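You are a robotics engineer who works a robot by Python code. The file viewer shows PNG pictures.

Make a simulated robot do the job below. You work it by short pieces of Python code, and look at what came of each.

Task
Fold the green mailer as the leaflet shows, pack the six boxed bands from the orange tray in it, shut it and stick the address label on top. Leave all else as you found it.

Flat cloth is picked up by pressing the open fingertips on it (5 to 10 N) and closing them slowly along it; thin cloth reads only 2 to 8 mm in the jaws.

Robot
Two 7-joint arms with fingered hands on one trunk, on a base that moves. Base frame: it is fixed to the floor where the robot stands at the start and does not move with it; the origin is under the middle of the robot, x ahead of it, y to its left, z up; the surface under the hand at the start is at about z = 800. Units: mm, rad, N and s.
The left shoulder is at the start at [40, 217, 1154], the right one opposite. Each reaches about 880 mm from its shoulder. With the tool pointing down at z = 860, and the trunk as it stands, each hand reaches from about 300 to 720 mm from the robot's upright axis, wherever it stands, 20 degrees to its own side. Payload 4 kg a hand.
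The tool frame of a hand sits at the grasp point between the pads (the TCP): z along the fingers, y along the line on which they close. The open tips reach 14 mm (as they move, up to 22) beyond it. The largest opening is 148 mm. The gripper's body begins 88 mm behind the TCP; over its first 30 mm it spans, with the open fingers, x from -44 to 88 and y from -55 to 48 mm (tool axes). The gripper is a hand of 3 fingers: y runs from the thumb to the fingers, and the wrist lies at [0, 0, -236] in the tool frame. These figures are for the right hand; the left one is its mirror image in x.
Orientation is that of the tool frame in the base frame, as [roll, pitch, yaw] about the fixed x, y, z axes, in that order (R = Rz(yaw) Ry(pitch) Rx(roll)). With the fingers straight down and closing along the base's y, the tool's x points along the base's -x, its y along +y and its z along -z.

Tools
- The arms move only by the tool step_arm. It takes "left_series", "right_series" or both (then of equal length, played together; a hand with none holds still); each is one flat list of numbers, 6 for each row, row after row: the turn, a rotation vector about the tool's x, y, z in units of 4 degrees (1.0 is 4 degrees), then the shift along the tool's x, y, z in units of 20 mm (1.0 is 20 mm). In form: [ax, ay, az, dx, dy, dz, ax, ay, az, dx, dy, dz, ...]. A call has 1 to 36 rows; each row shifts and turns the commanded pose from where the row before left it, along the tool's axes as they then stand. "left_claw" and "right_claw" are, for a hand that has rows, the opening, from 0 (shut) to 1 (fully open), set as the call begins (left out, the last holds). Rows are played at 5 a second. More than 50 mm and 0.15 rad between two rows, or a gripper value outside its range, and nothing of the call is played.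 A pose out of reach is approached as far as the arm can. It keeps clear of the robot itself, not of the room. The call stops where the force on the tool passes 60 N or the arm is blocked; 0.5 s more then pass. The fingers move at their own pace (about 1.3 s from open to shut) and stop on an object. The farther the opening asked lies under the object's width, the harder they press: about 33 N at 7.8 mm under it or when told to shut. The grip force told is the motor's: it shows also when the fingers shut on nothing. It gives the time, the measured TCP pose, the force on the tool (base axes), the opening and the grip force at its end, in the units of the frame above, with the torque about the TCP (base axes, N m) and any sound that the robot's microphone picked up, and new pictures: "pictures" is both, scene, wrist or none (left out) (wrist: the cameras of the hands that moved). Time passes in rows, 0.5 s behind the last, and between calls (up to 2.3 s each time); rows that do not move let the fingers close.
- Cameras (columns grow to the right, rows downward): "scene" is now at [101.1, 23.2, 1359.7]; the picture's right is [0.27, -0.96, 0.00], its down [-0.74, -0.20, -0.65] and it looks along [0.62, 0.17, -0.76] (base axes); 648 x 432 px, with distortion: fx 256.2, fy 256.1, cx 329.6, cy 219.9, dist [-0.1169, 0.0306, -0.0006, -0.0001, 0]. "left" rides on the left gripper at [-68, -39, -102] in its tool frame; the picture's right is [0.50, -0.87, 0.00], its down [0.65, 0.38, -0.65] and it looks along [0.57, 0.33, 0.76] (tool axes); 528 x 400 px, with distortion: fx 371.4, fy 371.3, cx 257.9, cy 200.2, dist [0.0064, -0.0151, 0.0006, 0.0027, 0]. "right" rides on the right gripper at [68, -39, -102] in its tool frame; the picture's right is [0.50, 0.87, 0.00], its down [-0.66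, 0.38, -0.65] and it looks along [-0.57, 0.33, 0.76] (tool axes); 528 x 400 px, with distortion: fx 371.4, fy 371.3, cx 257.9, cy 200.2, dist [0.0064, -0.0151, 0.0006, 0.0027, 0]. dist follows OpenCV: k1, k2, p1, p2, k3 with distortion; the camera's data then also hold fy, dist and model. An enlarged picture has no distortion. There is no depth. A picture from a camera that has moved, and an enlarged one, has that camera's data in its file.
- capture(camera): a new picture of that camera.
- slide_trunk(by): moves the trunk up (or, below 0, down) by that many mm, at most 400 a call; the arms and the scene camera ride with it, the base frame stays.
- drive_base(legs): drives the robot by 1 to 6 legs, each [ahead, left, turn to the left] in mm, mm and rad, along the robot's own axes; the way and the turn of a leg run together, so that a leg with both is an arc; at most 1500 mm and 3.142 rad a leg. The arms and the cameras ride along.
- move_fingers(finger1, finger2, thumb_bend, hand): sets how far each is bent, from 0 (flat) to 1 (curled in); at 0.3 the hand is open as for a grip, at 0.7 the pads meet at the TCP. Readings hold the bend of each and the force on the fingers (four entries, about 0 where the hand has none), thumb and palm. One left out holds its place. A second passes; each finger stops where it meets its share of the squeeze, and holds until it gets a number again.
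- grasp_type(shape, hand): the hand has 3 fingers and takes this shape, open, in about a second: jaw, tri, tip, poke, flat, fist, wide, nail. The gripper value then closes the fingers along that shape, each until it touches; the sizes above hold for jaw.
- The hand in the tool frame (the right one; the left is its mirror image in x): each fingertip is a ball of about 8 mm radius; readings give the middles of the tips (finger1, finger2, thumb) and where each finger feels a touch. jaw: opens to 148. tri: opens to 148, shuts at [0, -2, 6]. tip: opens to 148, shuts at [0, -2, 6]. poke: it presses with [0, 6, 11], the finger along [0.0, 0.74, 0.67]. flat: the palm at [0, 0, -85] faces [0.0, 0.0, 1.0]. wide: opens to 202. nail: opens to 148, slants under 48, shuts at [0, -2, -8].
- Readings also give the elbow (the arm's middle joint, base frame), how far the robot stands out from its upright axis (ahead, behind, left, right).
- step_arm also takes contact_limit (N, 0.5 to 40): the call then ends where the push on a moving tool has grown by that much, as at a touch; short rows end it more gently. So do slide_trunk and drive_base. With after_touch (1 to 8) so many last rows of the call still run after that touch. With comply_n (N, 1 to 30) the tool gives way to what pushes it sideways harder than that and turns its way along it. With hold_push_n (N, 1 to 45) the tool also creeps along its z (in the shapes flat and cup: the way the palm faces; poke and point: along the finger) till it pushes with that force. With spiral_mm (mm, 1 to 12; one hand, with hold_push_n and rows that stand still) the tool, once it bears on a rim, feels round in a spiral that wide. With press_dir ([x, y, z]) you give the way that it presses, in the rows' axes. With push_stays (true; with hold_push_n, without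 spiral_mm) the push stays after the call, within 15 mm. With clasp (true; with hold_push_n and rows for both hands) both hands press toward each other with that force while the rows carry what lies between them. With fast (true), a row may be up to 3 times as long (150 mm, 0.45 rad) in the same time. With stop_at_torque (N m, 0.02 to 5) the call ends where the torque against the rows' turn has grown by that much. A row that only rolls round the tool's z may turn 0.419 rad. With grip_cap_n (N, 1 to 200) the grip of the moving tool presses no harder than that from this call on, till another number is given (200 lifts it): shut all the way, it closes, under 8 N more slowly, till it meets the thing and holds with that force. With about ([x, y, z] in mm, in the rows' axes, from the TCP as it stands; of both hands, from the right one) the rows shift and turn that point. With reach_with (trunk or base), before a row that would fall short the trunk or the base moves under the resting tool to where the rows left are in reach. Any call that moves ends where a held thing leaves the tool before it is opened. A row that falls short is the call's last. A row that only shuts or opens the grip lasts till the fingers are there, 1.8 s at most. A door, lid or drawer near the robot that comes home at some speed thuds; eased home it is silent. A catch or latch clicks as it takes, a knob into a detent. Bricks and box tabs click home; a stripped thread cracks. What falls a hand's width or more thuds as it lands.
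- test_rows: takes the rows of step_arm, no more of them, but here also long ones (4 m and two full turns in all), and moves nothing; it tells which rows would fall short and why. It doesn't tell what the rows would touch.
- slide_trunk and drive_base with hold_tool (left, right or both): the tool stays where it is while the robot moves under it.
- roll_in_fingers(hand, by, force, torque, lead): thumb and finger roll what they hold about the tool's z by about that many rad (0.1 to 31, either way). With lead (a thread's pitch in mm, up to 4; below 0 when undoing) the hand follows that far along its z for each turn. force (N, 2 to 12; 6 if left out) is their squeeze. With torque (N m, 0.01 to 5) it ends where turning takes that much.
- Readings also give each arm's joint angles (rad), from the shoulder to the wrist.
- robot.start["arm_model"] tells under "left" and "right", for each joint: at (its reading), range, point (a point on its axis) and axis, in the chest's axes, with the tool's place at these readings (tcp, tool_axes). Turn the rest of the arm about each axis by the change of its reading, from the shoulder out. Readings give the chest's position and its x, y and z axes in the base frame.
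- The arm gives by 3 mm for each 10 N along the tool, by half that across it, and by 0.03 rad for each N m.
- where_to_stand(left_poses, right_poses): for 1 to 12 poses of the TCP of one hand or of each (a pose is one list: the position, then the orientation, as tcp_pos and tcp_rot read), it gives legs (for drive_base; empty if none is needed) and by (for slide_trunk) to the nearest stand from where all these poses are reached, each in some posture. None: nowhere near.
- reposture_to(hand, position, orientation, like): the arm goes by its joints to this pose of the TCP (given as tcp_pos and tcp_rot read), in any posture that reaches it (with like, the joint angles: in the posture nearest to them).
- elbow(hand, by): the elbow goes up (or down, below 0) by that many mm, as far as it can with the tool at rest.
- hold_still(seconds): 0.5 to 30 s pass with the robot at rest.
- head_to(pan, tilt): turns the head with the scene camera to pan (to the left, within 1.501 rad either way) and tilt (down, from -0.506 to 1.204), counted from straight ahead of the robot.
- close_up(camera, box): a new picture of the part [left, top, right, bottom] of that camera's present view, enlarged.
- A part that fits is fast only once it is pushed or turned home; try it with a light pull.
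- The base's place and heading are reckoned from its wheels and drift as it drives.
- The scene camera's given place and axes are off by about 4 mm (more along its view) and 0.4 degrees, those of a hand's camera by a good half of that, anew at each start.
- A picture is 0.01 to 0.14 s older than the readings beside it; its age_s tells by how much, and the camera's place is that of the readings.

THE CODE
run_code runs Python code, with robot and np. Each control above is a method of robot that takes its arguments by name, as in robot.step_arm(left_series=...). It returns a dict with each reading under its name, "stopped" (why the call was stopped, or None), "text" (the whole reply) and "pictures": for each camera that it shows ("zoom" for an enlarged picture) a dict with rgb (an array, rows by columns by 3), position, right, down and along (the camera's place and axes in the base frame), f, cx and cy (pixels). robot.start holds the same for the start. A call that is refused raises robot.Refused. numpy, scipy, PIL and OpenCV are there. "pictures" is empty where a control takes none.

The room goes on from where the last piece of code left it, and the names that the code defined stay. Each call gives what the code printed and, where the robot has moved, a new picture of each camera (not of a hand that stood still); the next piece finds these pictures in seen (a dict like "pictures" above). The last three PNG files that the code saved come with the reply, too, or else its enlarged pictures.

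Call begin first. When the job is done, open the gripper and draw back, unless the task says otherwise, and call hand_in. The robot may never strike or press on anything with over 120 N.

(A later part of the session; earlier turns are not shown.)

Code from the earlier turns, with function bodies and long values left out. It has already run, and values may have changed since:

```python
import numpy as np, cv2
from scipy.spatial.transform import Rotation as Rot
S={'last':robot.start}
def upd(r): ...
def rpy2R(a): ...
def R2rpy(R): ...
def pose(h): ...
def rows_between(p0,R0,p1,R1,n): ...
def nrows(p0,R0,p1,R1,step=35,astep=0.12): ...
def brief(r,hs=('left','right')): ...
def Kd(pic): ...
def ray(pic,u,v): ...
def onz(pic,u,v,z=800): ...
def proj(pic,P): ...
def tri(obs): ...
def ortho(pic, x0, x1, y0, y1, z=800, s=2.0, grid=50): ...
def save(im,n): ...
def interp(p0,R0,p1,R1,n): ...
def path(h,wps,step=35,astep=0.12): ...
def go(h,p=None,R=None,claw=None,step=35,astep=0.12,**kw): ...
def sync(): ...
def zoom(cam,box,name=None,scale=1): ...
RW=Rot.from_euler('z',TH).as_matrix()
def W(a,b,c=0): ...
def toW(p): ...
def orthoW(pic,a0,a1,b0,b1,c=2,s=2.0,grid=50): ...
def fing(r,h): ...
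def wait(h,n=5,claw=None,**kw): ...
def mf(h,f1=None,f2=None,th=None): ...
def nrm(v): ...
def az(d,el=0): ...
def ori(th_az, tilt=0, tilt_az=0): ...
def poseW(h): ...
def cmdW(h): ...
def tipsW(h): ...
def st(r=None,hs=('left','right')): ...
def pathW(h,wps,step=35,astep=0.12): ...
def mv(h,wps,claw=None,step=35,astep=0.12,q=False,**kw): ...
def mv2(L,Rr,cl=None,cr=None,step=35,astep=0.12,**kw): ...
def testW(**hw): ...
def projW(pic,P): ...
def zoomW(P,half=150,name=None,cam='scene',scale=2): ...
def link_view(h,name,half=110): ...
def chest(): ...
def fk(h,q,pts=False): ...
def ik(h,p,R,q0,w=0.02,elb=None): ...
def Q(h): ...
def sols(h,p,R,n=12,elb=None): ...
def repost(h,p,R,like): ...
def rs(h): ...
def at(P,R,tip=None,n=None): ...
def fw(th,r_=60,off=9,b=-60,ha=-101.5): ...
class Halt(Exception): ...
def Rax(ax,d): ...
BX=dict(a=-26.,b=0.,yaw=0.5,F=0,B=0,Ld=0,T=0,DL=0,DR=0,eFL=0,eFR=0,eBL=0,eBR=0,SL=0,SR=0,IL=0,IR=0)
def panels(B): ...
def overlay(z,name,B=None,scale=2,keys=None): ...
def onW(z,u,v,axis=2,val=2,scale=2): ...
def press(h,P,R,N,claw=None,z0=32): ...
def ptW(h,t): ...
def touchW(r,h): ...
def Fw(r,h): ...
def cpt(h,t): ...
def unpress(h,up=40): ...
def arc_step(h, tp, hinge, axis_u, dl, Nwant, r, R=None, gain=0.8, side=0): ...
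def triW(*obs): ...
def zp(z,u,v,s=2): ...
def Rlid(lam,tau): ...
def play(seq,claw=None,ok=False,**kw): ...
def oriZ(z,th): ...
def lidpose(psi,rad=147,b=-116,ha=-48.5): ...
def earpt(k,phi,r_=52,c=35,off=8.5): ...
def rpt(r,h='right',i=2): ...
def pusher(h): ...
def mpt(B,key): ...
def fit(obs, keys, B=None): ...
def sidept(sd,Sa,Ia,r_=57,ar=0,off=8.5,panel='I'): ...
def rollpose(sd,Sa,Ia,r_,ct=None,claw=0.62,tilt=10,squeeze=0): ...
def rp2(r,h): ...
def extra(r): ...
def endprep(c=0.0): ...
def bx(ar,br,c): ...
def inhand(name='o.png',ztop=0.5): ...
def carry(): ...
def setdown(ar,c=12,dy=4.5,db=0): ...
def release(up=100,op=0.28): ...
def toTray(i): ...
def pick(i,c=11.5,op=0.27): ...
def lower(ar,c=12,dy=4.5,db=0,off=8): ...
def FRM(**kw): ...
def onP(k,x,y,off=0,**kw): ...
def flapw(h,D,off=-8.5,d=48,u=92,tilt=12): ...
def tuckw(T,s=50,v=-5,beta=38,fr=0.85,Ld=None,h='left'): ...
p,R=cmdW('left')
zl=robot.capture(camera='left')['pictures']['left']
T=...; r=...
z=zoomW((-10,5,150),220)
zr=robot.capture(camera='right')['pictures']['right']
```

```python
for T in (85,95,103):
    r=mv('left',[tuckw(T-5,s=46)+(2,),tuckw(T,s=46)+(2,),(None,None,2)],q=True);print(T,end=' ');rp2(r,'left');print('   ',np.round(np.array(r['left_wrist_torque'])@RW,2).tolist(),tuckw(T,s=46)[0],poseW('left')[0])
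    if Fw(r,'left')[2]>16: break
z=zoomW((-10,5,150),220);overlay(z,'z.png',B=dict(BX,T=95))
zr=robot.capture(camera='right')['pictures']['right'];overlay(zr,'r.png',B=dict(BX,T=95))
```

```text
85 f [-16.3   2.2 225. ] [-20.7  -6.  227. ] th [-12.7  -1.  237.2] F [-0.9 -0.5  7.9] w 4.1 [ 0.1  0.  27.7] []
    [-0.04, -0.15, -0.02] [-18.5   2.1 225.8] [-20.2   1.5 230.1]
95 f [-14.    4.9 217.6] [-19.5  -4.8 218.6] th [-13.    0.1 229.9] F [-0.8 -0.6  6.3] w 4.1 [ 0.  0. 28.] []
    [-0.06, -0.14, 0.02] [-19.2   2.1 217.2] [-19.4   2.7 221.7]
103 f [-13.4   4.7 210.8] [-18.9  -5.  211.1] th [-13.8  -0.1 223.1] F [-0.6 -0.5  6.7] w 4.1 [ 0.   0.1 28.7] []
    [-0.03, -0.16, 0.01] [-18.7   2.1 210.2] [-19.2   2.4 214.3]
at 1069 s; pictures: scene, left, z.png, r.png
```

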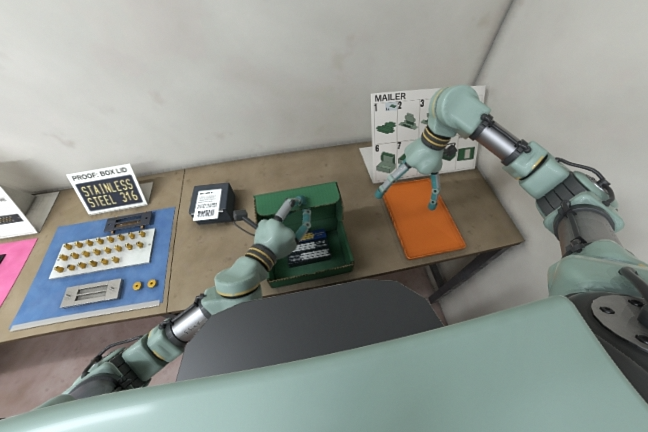

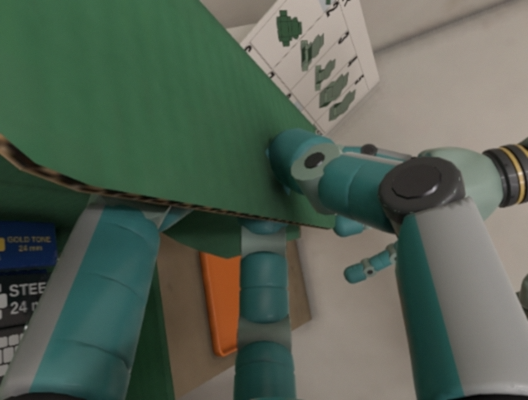

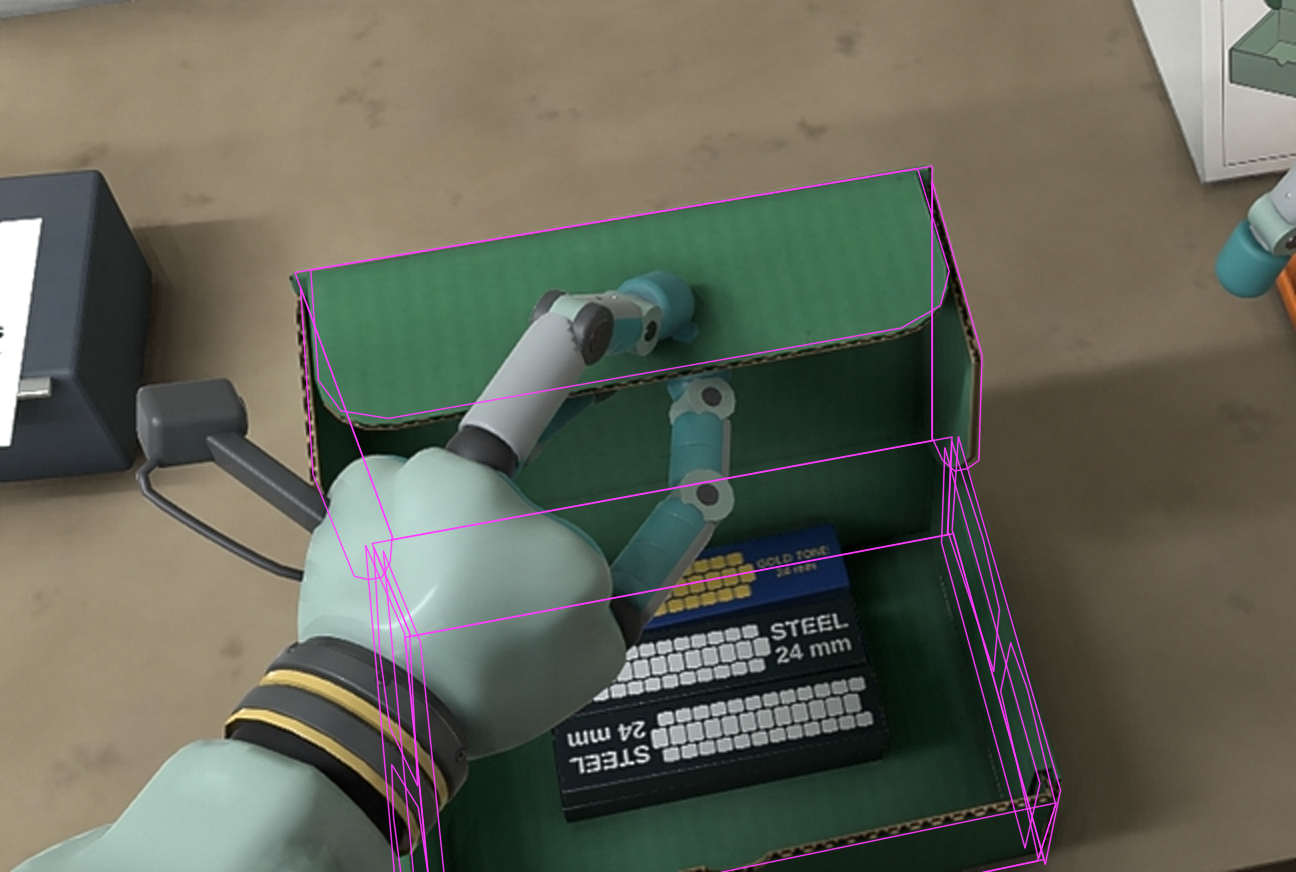

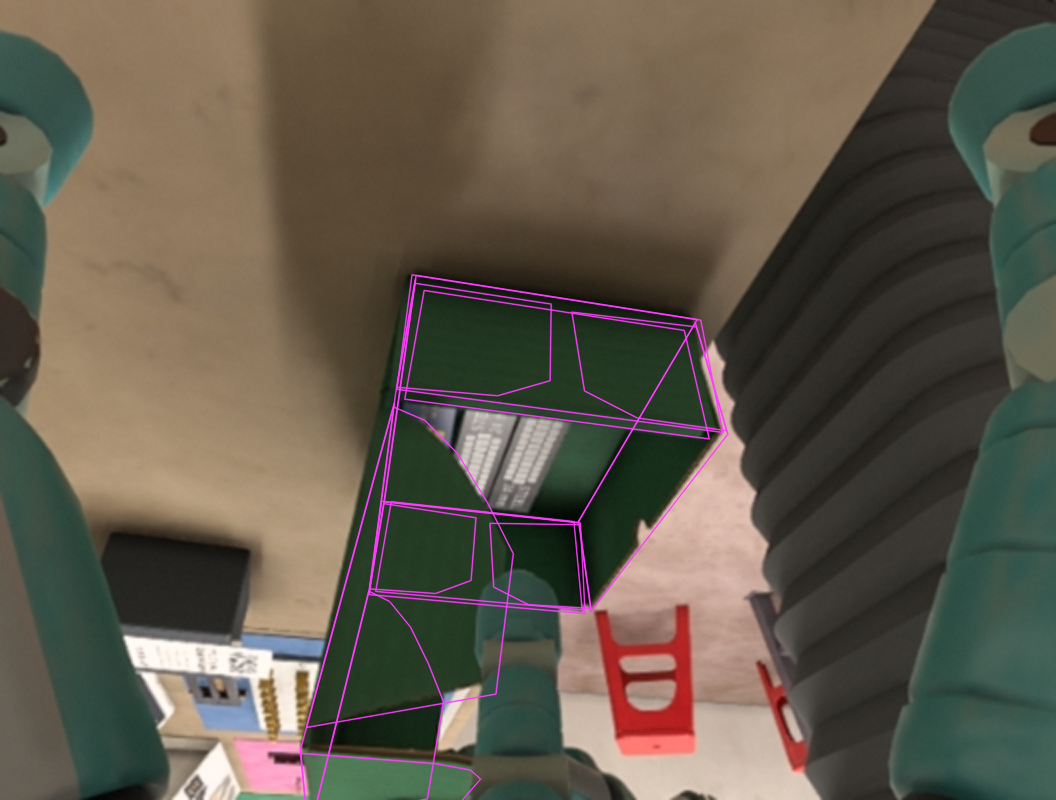

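```python
for T in (90,78,68,62):
    r=mv('left',[tuckw(T,s=46)+(3,),(None,None,2)],q=True);print(T,end=' ');rp2(r,'left')
    if Fw(r,'left')[2]<0.8: break
r=wait('left',7,claw=0.3,grip_cap_n=200);rs('left');p,R=cmdW('left')
r=mv('left',[(p-R[:,2]*30,None,3),(p-R[:,2]*110,None)],q=True);rp2(r,'left')
p,R=cmdW('left')
r=mv('left',[((-90,240,300),ori(30))],q=True)
z=zoomW((-10,5,130),240);overlay(z,'z.png',B=dict(BX,T=60));ZB=z
zr=robot.capture(camera='right')['pictures']['right'];overlay(zr,'r.png',B=dict(BX,T=60))
```

```text
90 f [-13.2   3.7 219.2] [-18.4  -5.5 220.1] th [-11.2  -1.1 231.3] F [-0.4 -0.9  4.1] w 4.1 [ 0.   0.  26.9] []
78 f [-13.7   4.  227.4] [-18.7  -5.2 229.3] th [ -9.9  -2.4 238.7] F [ 0.1 -0.8  2.8] w 4.2 [ 0.   0.  26.2] []
68 f [-10.1   3.3 232.8] [-14.7  -5.8 235.4] th [ -4.7  -3.  243.4] F [ 0.2 -0.4  2.2] w 4.2 [ 0.1  0.1 25.7] []
62 f [ -6.5   4.7 237.4] [-10.9  -4.5 240.4] th [ -0.2  -1.7 247.5] F [-0.1 -0.4  1. ] w 4.2 [ 0.   0.  25.6] []
L tcp [-52.3  47.5 283.8] z [0.58, -0.6, -0.54] F [-0.2  0.   0. ] w 45.4 ff [0.0, 0.1, 0.0, 0.0] tips [[-48.2, 64.9, 257.7], [-69.8, 23.4, 280.8], [-28.3, 44.3, 301.8]] err 0.0
R tcp [   0.5 -273.9  189.3] z [-0.04, 0.2, -0.98] F [-0.6  0.3 -0.4] w 146.3 ff [0.0, 0.0, 0.0, 0.0] tips [[-60.5, -327.7, 174.8], [-18.0, -194.2, 201.4], [78.4, -295.9, 174.8]] err 2.0
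  > left hand out of reach, approached as far as the arm can: row 5 (row 5: joint 4 at its end (1 is at the shoulder); short by 10.0 mm and 0.0 rad)
Traceback (most recent call last):
  File "code125", line 6, in <module>
    r=mv('left',[(p-R[:,2]*30,None,3),(p-R[:,2]*110,None)],q=True);rp2(r,'left')
  File "code12", line 25, in mv
    r=play({h:pathW(h,wps,step,astep)},{h:claw},**kw)
  File "code45", line 11, in play
    st(res);raise Halt('short')
            ^^^^^^^^^^^^^^^^^^^
Halt: short
at 1079 s; pictures: scene, left
```

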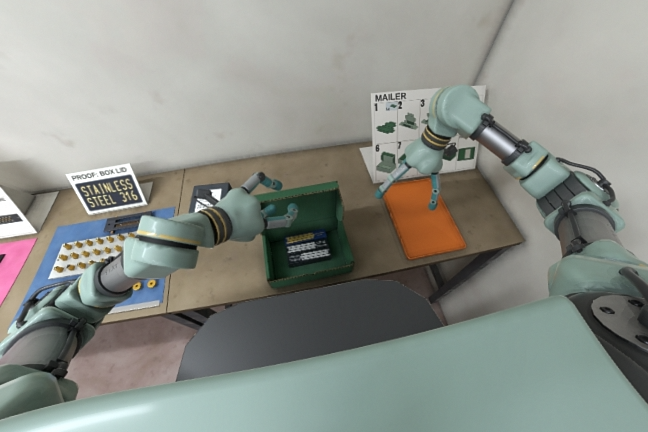

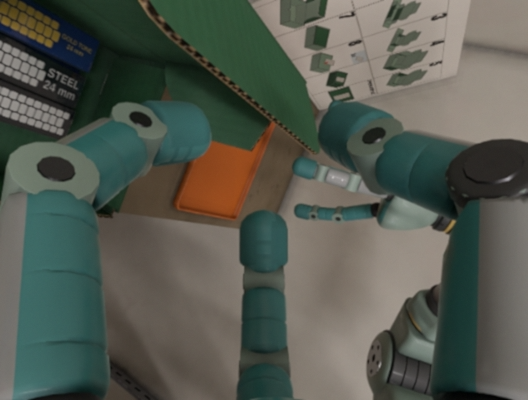

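```python
rs('left');p,R=cmdW('left')
wp=[(p+[5,40,15],Rot.from_matrix(R).__mul__(Rot.identity()).as_matrix()),((-30,200,300),ori(10,25,-70)),((-40,270,280),ori(30))]
t=testW(left=wp)
if 'every row' in t:
    r=mv('left',wp,q=True)
    z=zoomW((-10,5,130),240);overlay(z,'z.png',B=dict(BX,T=60));ZB=z
    zr=robot.capture(camera='right')['pictures']['right'];overlay(zr,'r.png',B=dict(BX,T=60))
    zl=robot.capture(camera='left')['pictures']['left'];overlay(zl,'l.png',B=dict(BX,T=60))
```

```text
left hand would fall short: row 1 (row 1: joint 4 at its end (1 is at the shoulder); short by 22.0 mm and 0.0 rad; another posture of the arm reaches the last pose; with reach_with the robot looks for a place from which the rows are in reach)
at 1080 s; pictures: scene
```

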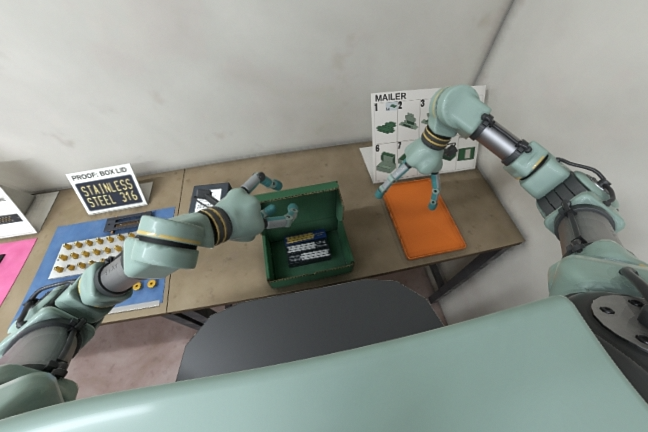

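```python
wp=[((-47,75,305),oriZ((0.3,-0.48,-0.82),(1,0,0.4))),((-35,200,300),ori(10,15,-70)),((-40,270,280),ori(30))]
t=testW(left=wp)
if 'every row' in t:
    r=mv('left',wp,q=True)
    z=zoomW((-10,5,130),240);overlay(z,'z.png',B=dict(BX,T=60));ZB=z
    zr=robot.capture(camera='right')['pictures']['right'];overlay(zr,'r.png',B=dict(BX,T=60))
    zl=robot.capture(camera='left')['pictures']['left'];overlay(zl,'l.png',B=dict(BX,T=60))
```

```text
every row is in reach
at 1083 s; pictures: scene, left, z.png, r.png, l.png
```

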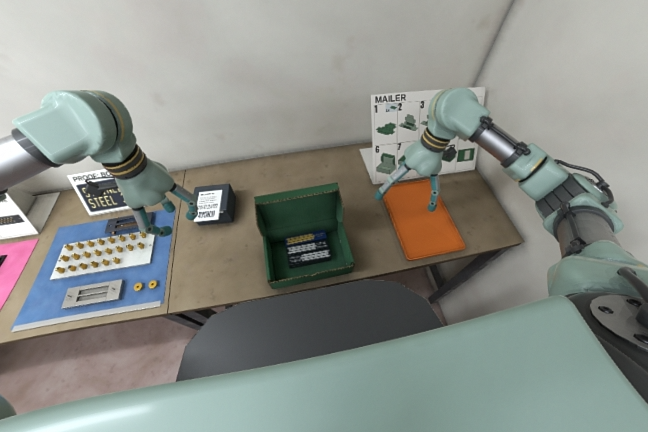

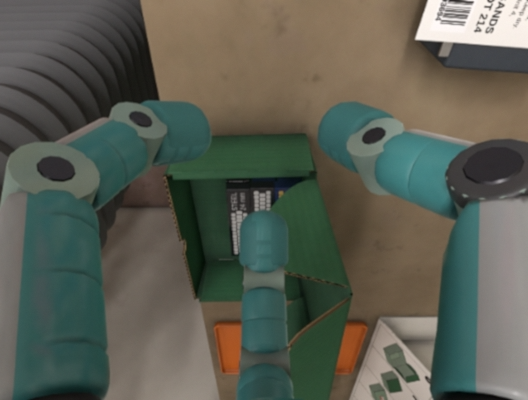

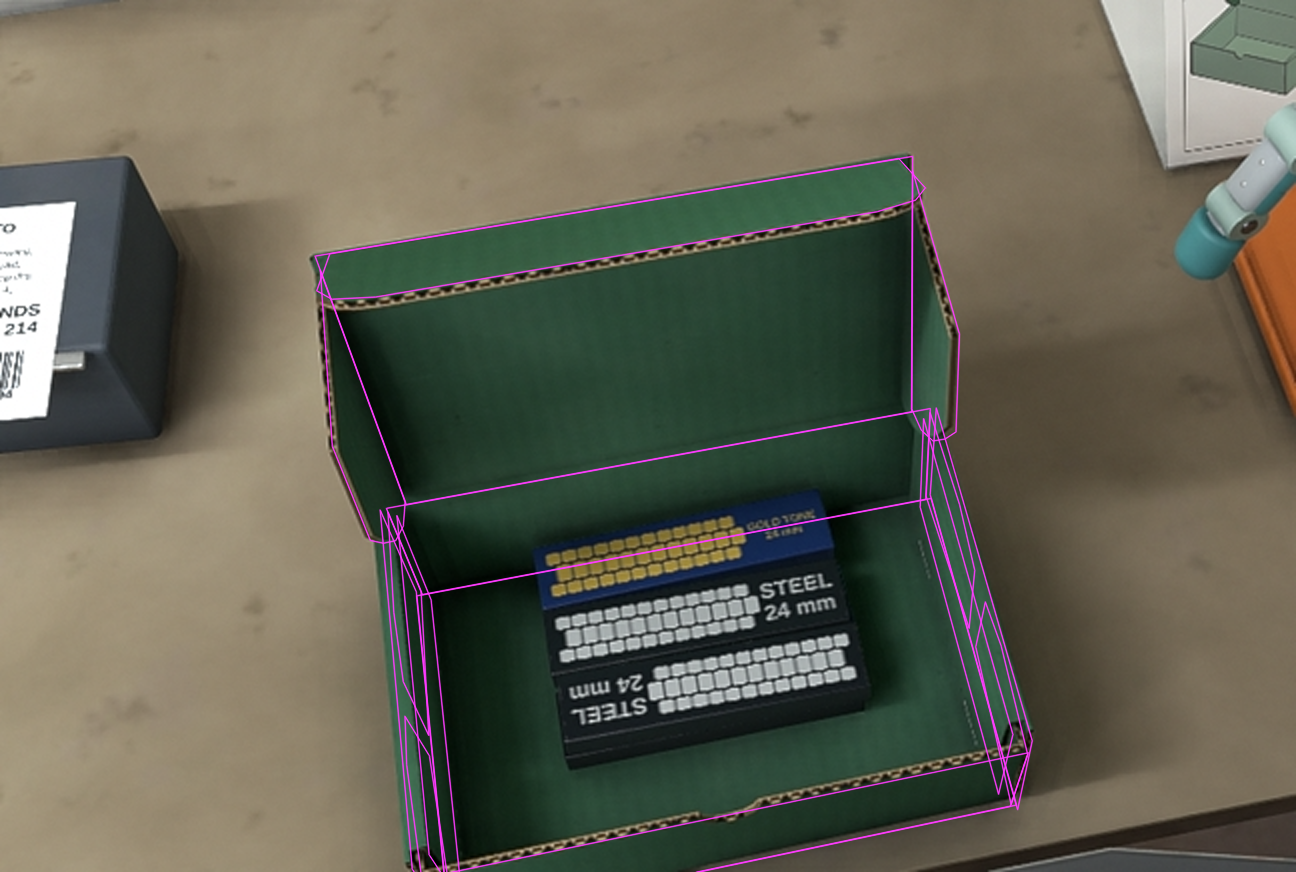

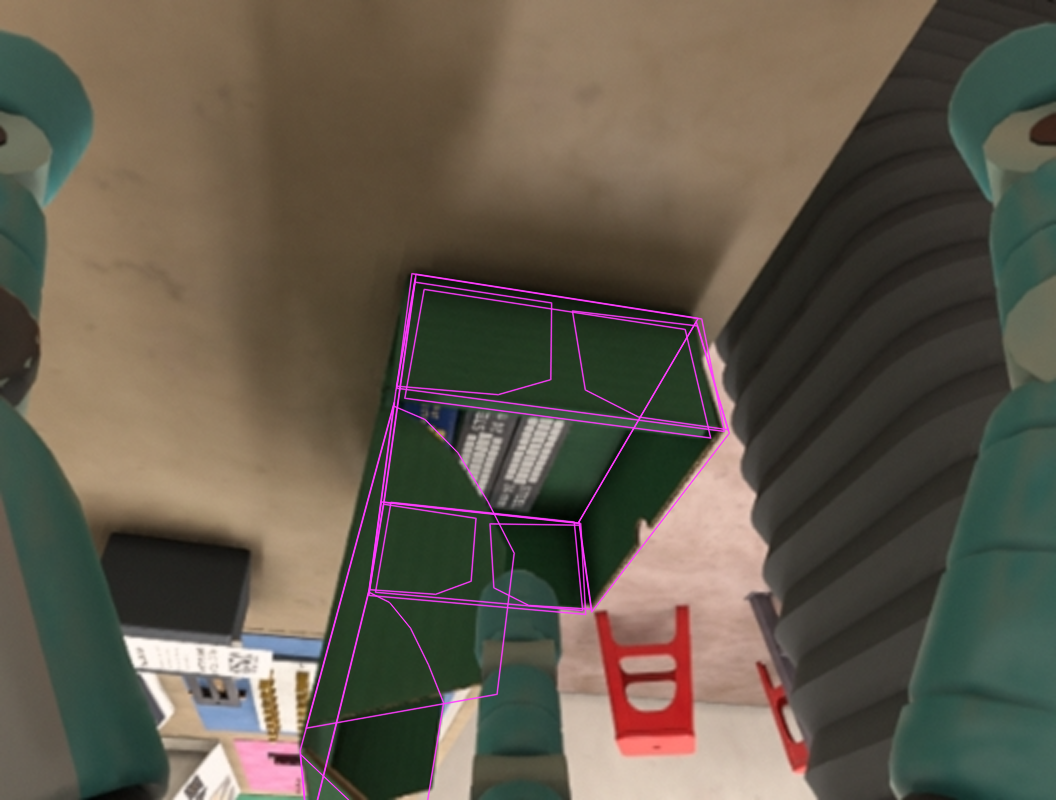

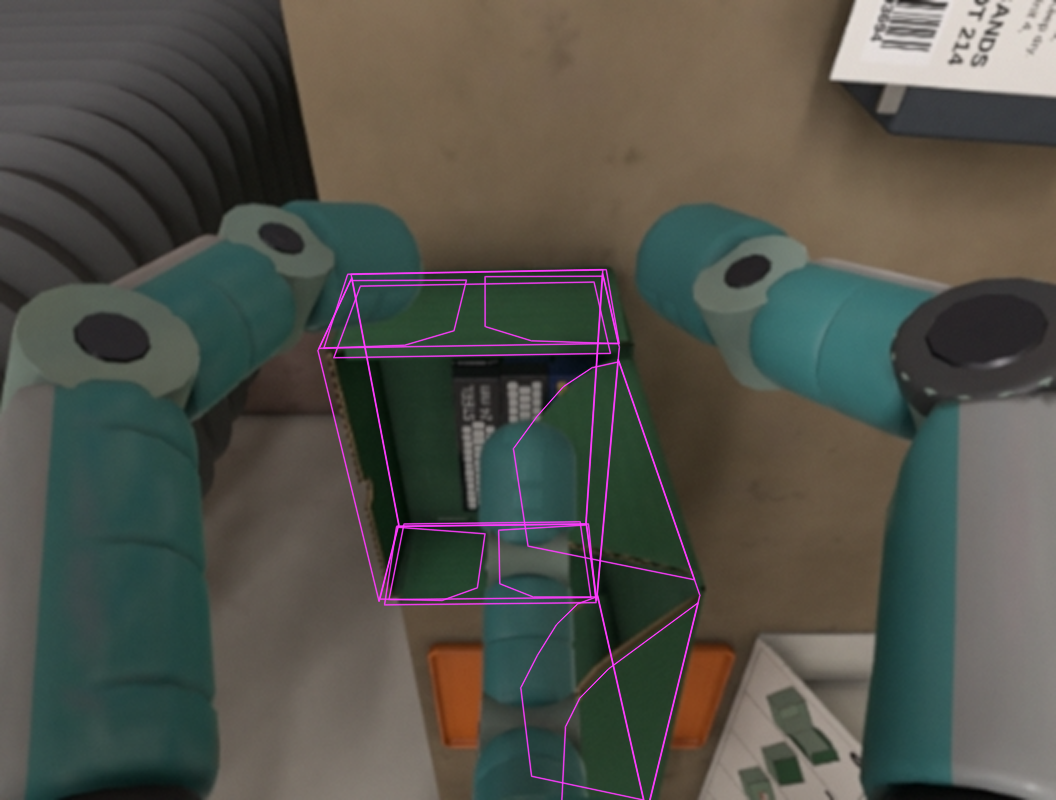

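```python
BX['T']=61
za=zoom('left',[140,110,380,330],'za.png',2)
zb=zoom('right',[150,110,400,330],'zb.png',2)
```

```text
at 1083 s; pictures: za.png, zb.png
```

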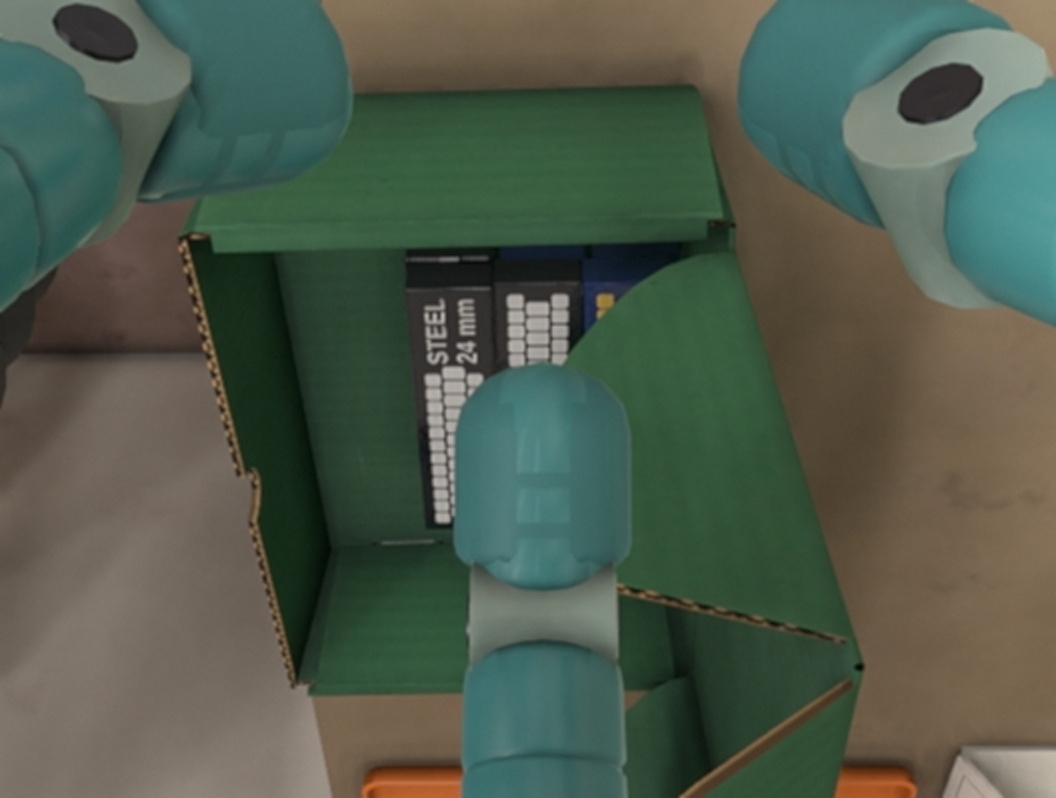

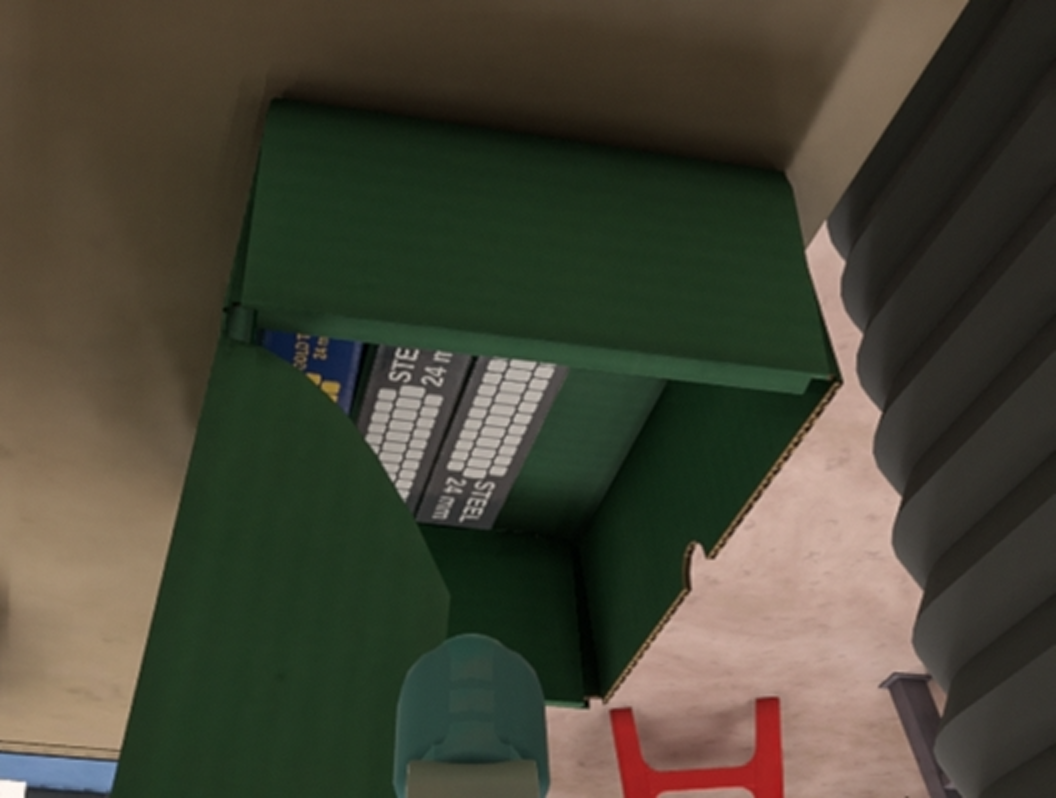

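```python
o=[(za,('F',(71,113)),184,238,2),(za,('F',(71,-113)),293,686,2),(za,('B',(72,113)),731,224,2),(za,('SL',(0,76)),696,88,2),(za,('Ld',(145,105)),858,666,2),
(zb,('F',(71,-113)),839,381,2),(zb,('F',(71,113)),605,701,2),(zb,('B',(72,-113)),229,305,2),(zb,('SR',(0,76)),273,101,2),(zb,('SR',(0,-76)),785,172,2),
(ZB,('Ld',(145,-105)),912,157,2),(ZB,('Ld',(145,105)),313,258,2)]
f=fit(o,['a','b','yaw','Ld','B','F']);BX.update(f)
CL=0.75;rr=8+74*CL;FM=np.array([0,rr/2,6.]);THT=np.array([0,-rr,6.])
def Ldof(phi): return 180-BX['B']-phi
def wrap(phi,u,rel,off=-7.5,v=0):
    tl=phi-rel
    R=Rax([0,0,1],BX['yaw'])@ori(180,tl,180)
    return at(onP('Ld',u,v,off,Ld=Ldof(phi)),R,FM)
def wrapT(phi,T,s=40,offT=8,offL=7.5,v=0):
    t=np.radians(T);ut=145+s*np.cos(t)+offT*np.sin(t);wt=s*np.sin(t)-offT*np.cos(t)
    dw=wt+offL;D=1.5*rr;u=ut-np.sqrt(D*D-dw*dw);rel=np.degrees(np.arcsin(dw/D))
    return wrap(phi,u,rel,-offL,v)
phi0=180-BX['B']-BX['Ld'];print(phi0)
w=wrap(phi0,126,phi0-10,-20);print(w[0])
P1=[(phi0,126,phi0-10),(80,126,70),(65,126,55),(52,126,40),(42,112,32),(32,95,27)]
t=testW(right=[((-20,-200,320),ori(-90)),((0,-100,320),ori(-150)),(w[0]+[0,0,90],w[1]),w]+[wrap(*x) for x in P1]+[wrapT(32,61),wrapT(32,99),wrapT(20,99)])
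for x in [wrapT(32,61),wrapT(32,99),wrapT(20,99)]: print(x[0],x[0]+x[1]@[0,0,-236],x[0]+x[1]@THT)
print(S['last']['right_joint angles'])
```

```text
{'a': -57.6, 'b': 3.7, 'yaw': 1.1, 'Ld': -0.5, 'B': 86.2, 'F': 86.7} res [-8.0, -3.0, -9.0, 4.0, -5.0, 3.0, -4.0, -0.0, -2.0, 12.0, -5.0, 3.0, -13.0, 7.0, -5.0, 3.0, -8.0, -5.0, 6.0, 5.0, -2.0, -4.0, -0.0, -4.0]
94.26574000072436
[ 20.2   5.2 208.9]
every row is in reach
[-77.    3.3 134.8] [-43.8   4.  368.4] [-140.7    2.1  137.8]
[-61.2   3.6 120.8] [-54.8   3.8 356.7] [-124.8    2.4  116.5]
[-69.2   3.5 102.6] [-112.     2.6  334.7] [-130.6    2.3   85.2]
[0.909, 0.888, -0.878, 1.723, 2.07, -2.054, -1.47]
at 1083 s; pictures: scene
```

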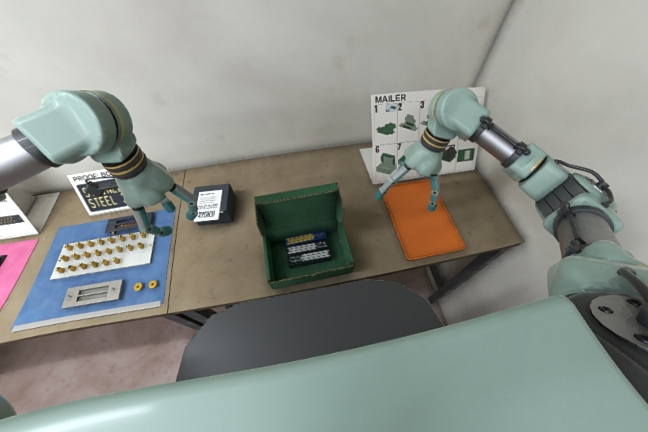

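```python
r=mv('left',[((-40,260,250),ori(30,8,-90))],claw=1.0,q=True)
w=wrap(phi0,126,phi0-10,-16)
r=mv('right',[((-10,-240,310),ori(-70)),((0,-100,320),ori(-150)),(w[0]+[3,0,90],w[1]),(None,None,2)],claw=CL,q=True);rs('right');rp2(r,'right')
r=mv('right',[(w[0]+[1,0,40],w[1]),w+(4,),(None,None,2)],q=True,contact_limit=2.5);rp2(r,'right')
zl=robot.capture(camera='left')['pictures']['left'];overlay(zl,'l.png')
```

```text
f [ 47.8  61.9 285.7] [ 50.8 -48.  285.5] th [-44.1   4.7 302.4] F [ 0.  -0.1 -0. ] w 106.4 [0.  0.1 0. ] []
f [ 45.   60.7 197.9] [ 47.1 -49.2 197. ] th [-47.4   4.1 214.1] F [0.  0.1 0.1] w 106.4 [0.  0.1 0. ] []
at 1095 s; pictures: scene, right, left, l.png
```

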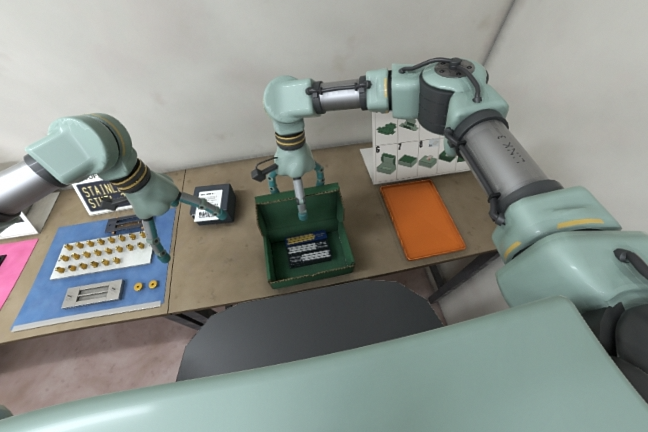

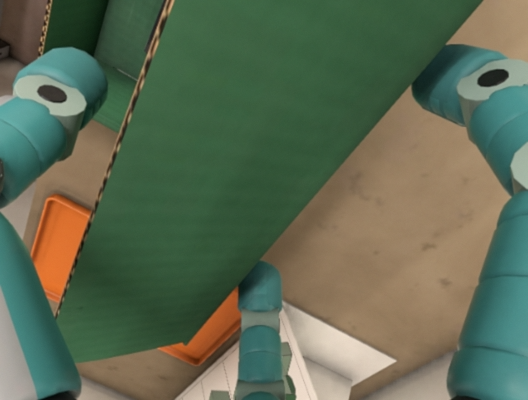

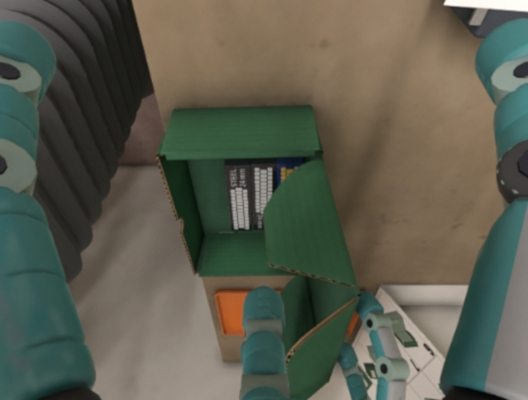

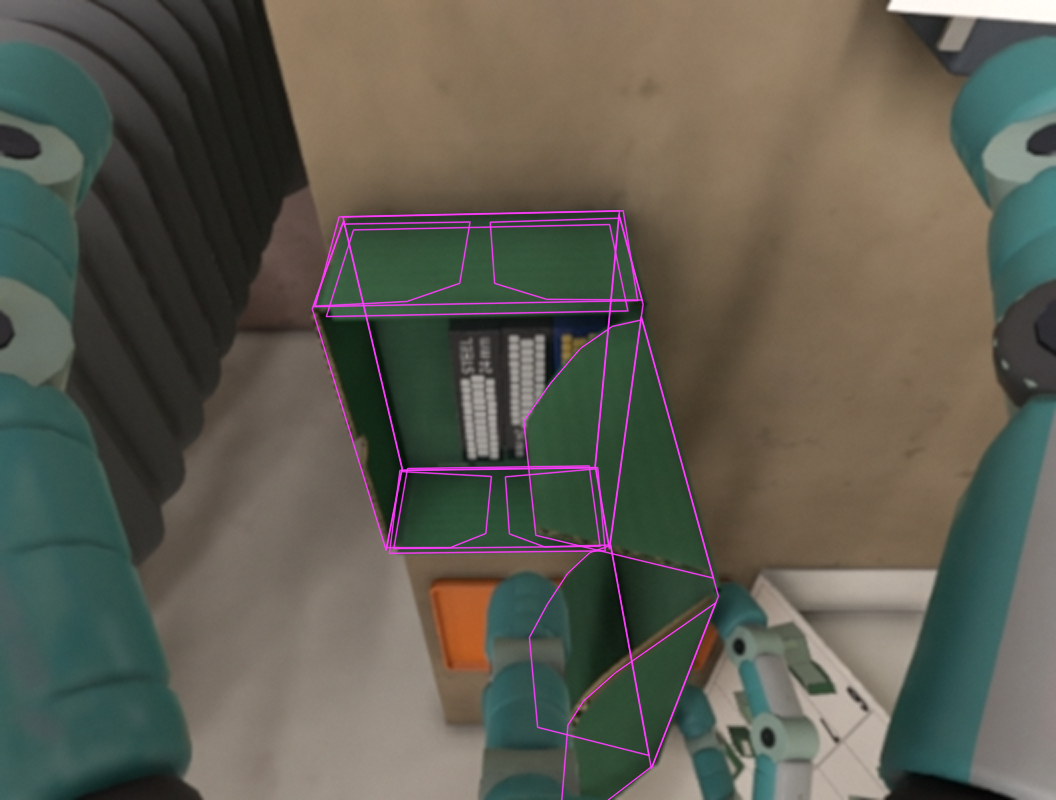

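```python
def goL(seq,lim=6):
    for x in seq:
        r=mv('right',[wrap(*x)+(4,),(None,None,1)],q=True);print(x,end=' ');rp2(r,'right');extra(r)
        if np.linalg.norm(Fw(r,'right'))>lim: print('FORCE');return False
    return True
ok=goL([(88,126,78),(80,126,70),(72,126,62),(65,126,55),(58,126,47),(52,126,40)],4)
zl=robot.capture(camera='left')['pictures']['left'];overlay(zl,'l.png',B=dict(BX,Ld=Ldof(52)))
z=zoomW((-30,5,100),200,'z.png')
```

```text
(88, 126, 78) f [ 22.8  58.7 199.2] [ 24.9 -51.2 198.3] th [-69.6   2.2 215.4] F [ 0.7  0.1 -0.6] w 110.8 [0.1 0.7 0.1] []
(80, 126, 70) f [  5.4  59.4 198.3] [  7.5 -50.4 197.4] th [-87.    2.9 214.5] F [ 1.8 -0.4 -0.2] w 111.9 [0.  1.1 0.1] []
(72, 126, 62) f [-11.2  60.  195.3] [ -9.  -50.4 196.6] th [-103.7    3.4  211.4] F [ 2.2 -0.1  0.5] w 110.8 [0.3 1.4 0. ] []
(65, 126, 55) f [-25.2  59.4 192.3] [-23.7 -50.1 192.7] th [-117.6    2.9  208.6] F [ 2.4 -0.3  0.4] w 110.9 [0.3 2.  0. ] []
(58, 126, 47) f [-40.6  58.4 184. ] [-39.4 -51.1 184.5] th [-132.9    2.1  201.5] F [ 2.  -0.9  0.2] w 111.1 [0.  2.2 0. ] []
(52, 126, 40) f [-50.   59.  177.1] [-48.5 -51.2 177. ] th [-141.8    2.5  196.6] F [ 2.  -0.   0.5] w 111.8 [0.1 2.2 0.1] []
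at 1103 s; pictures: scene, right, l.png, z.png
```

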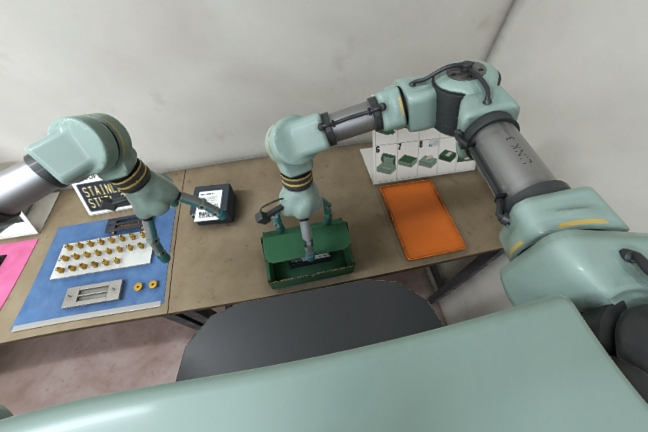

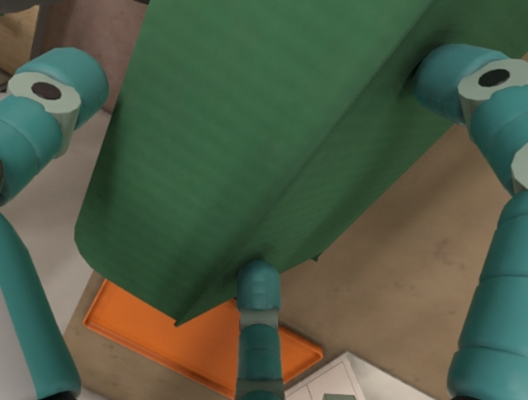

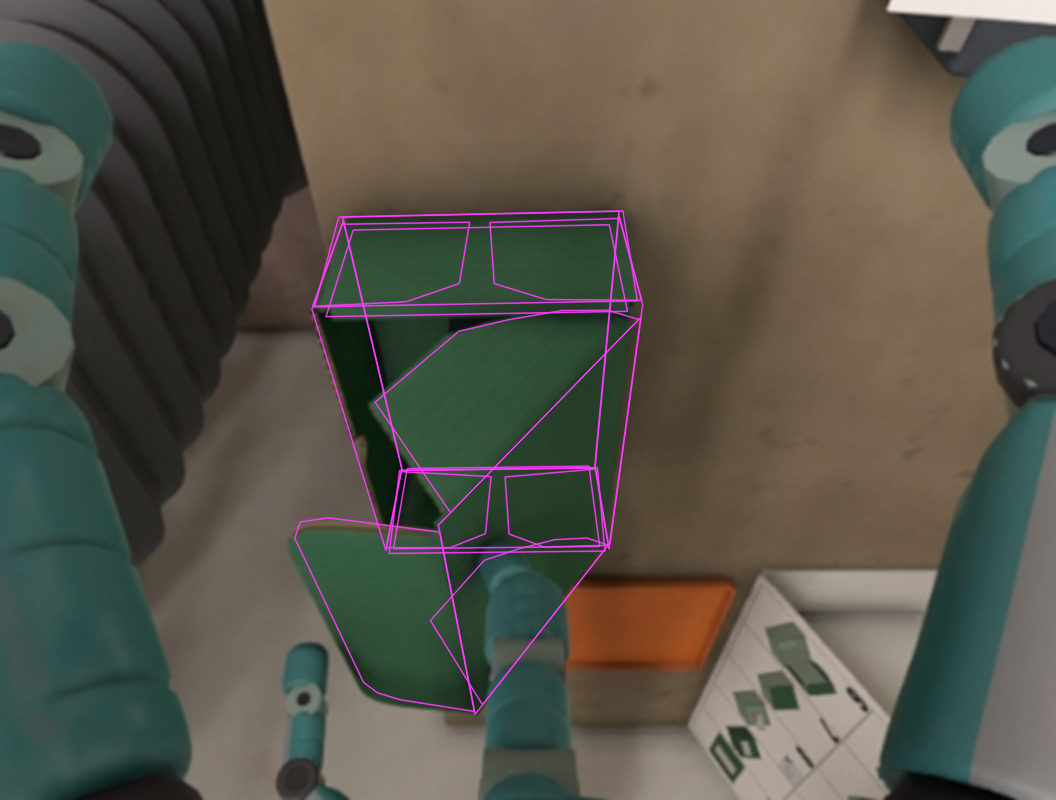

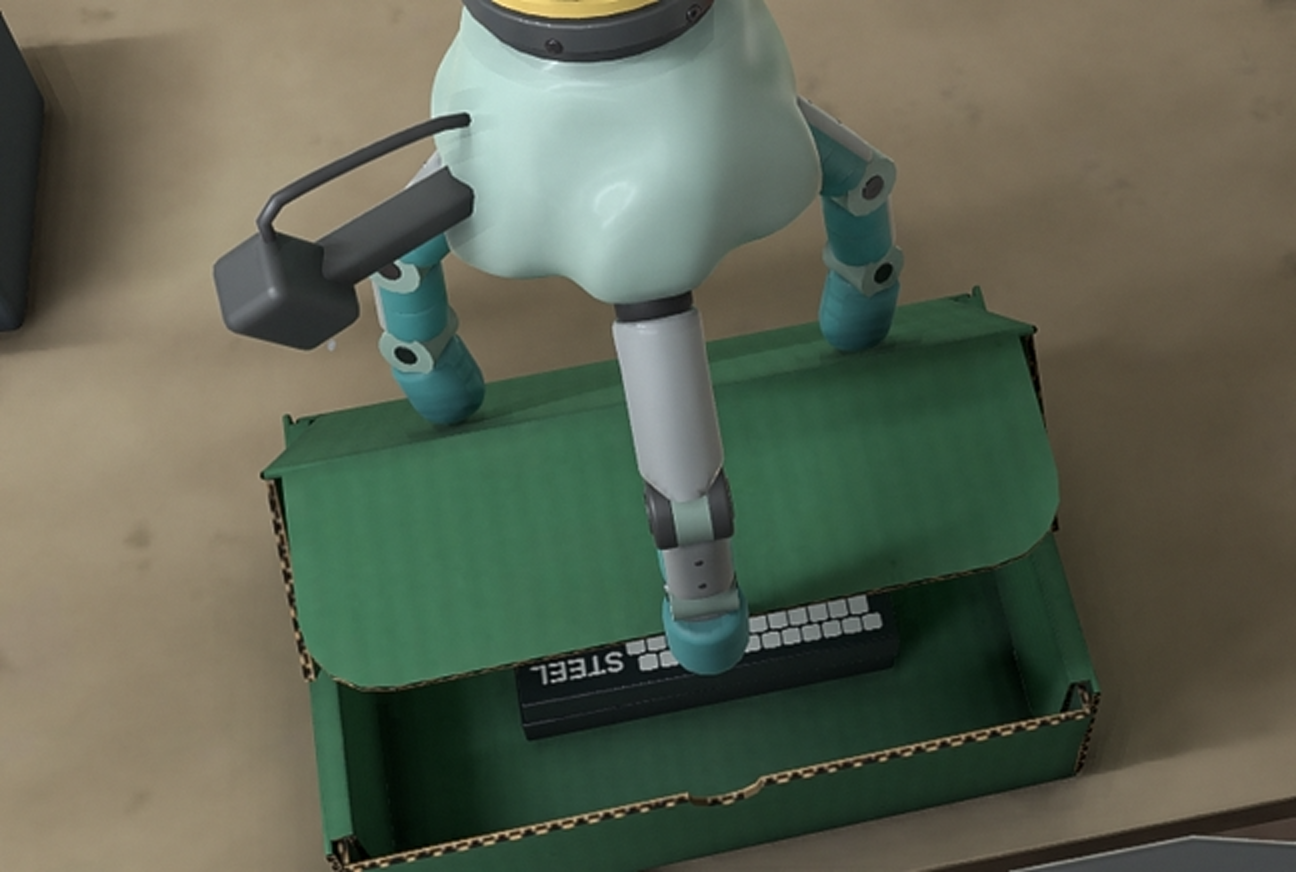

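```python
ok=goL([(47,120,36),(42,112,32),(37,104,29.5),(32,95,27)],4.5)
zl=robot.capture(camera='left')['pictures']['left'];overlay(zl,'l.png',B=dict(BX,Ld=Ldof(32)))
z=zoomW((-70,5,90),170);overlay(z,'z.png',B=dict(BX,Ld=Ldof(32)),keys=['T','F','Ld'])
```

```text
(47, 120, 36) f [-56.4  58.5 166.9] [-53.9 -49.8 168.2] th [-148.2    1.7  185.3] F [0.4 0.3 1.8] w 110.3 [0.  1.9 0.1] []
(42, 112, 32) f [-58.1  58.4 154.2] [-56.  -52.4 155.1] th [-150.6    1.9  170.2] F [ 0.4 -0.2  2. ] w 111.0 [0.1 1.9 0.1] []
(37, 104, 29.5) f [-59.4  58.5 143.1] [-57.8 -51.5 142.9] th [-152.4    1.9  155.2] F [ 0.7 -0.2  2.7] w 111.0 [0.  2.3 0. ] []
(32, 95, 27) f [-57.7  58.3 130. ] [-55.7 -51.7 130.4] th [-152.1    1.8  138.2] F [-0.6 -0.5  2.6] w 111.3 [0.  2.2 0.4] []
at 1109 s; pictures: scene, right, l.png, z.png
```

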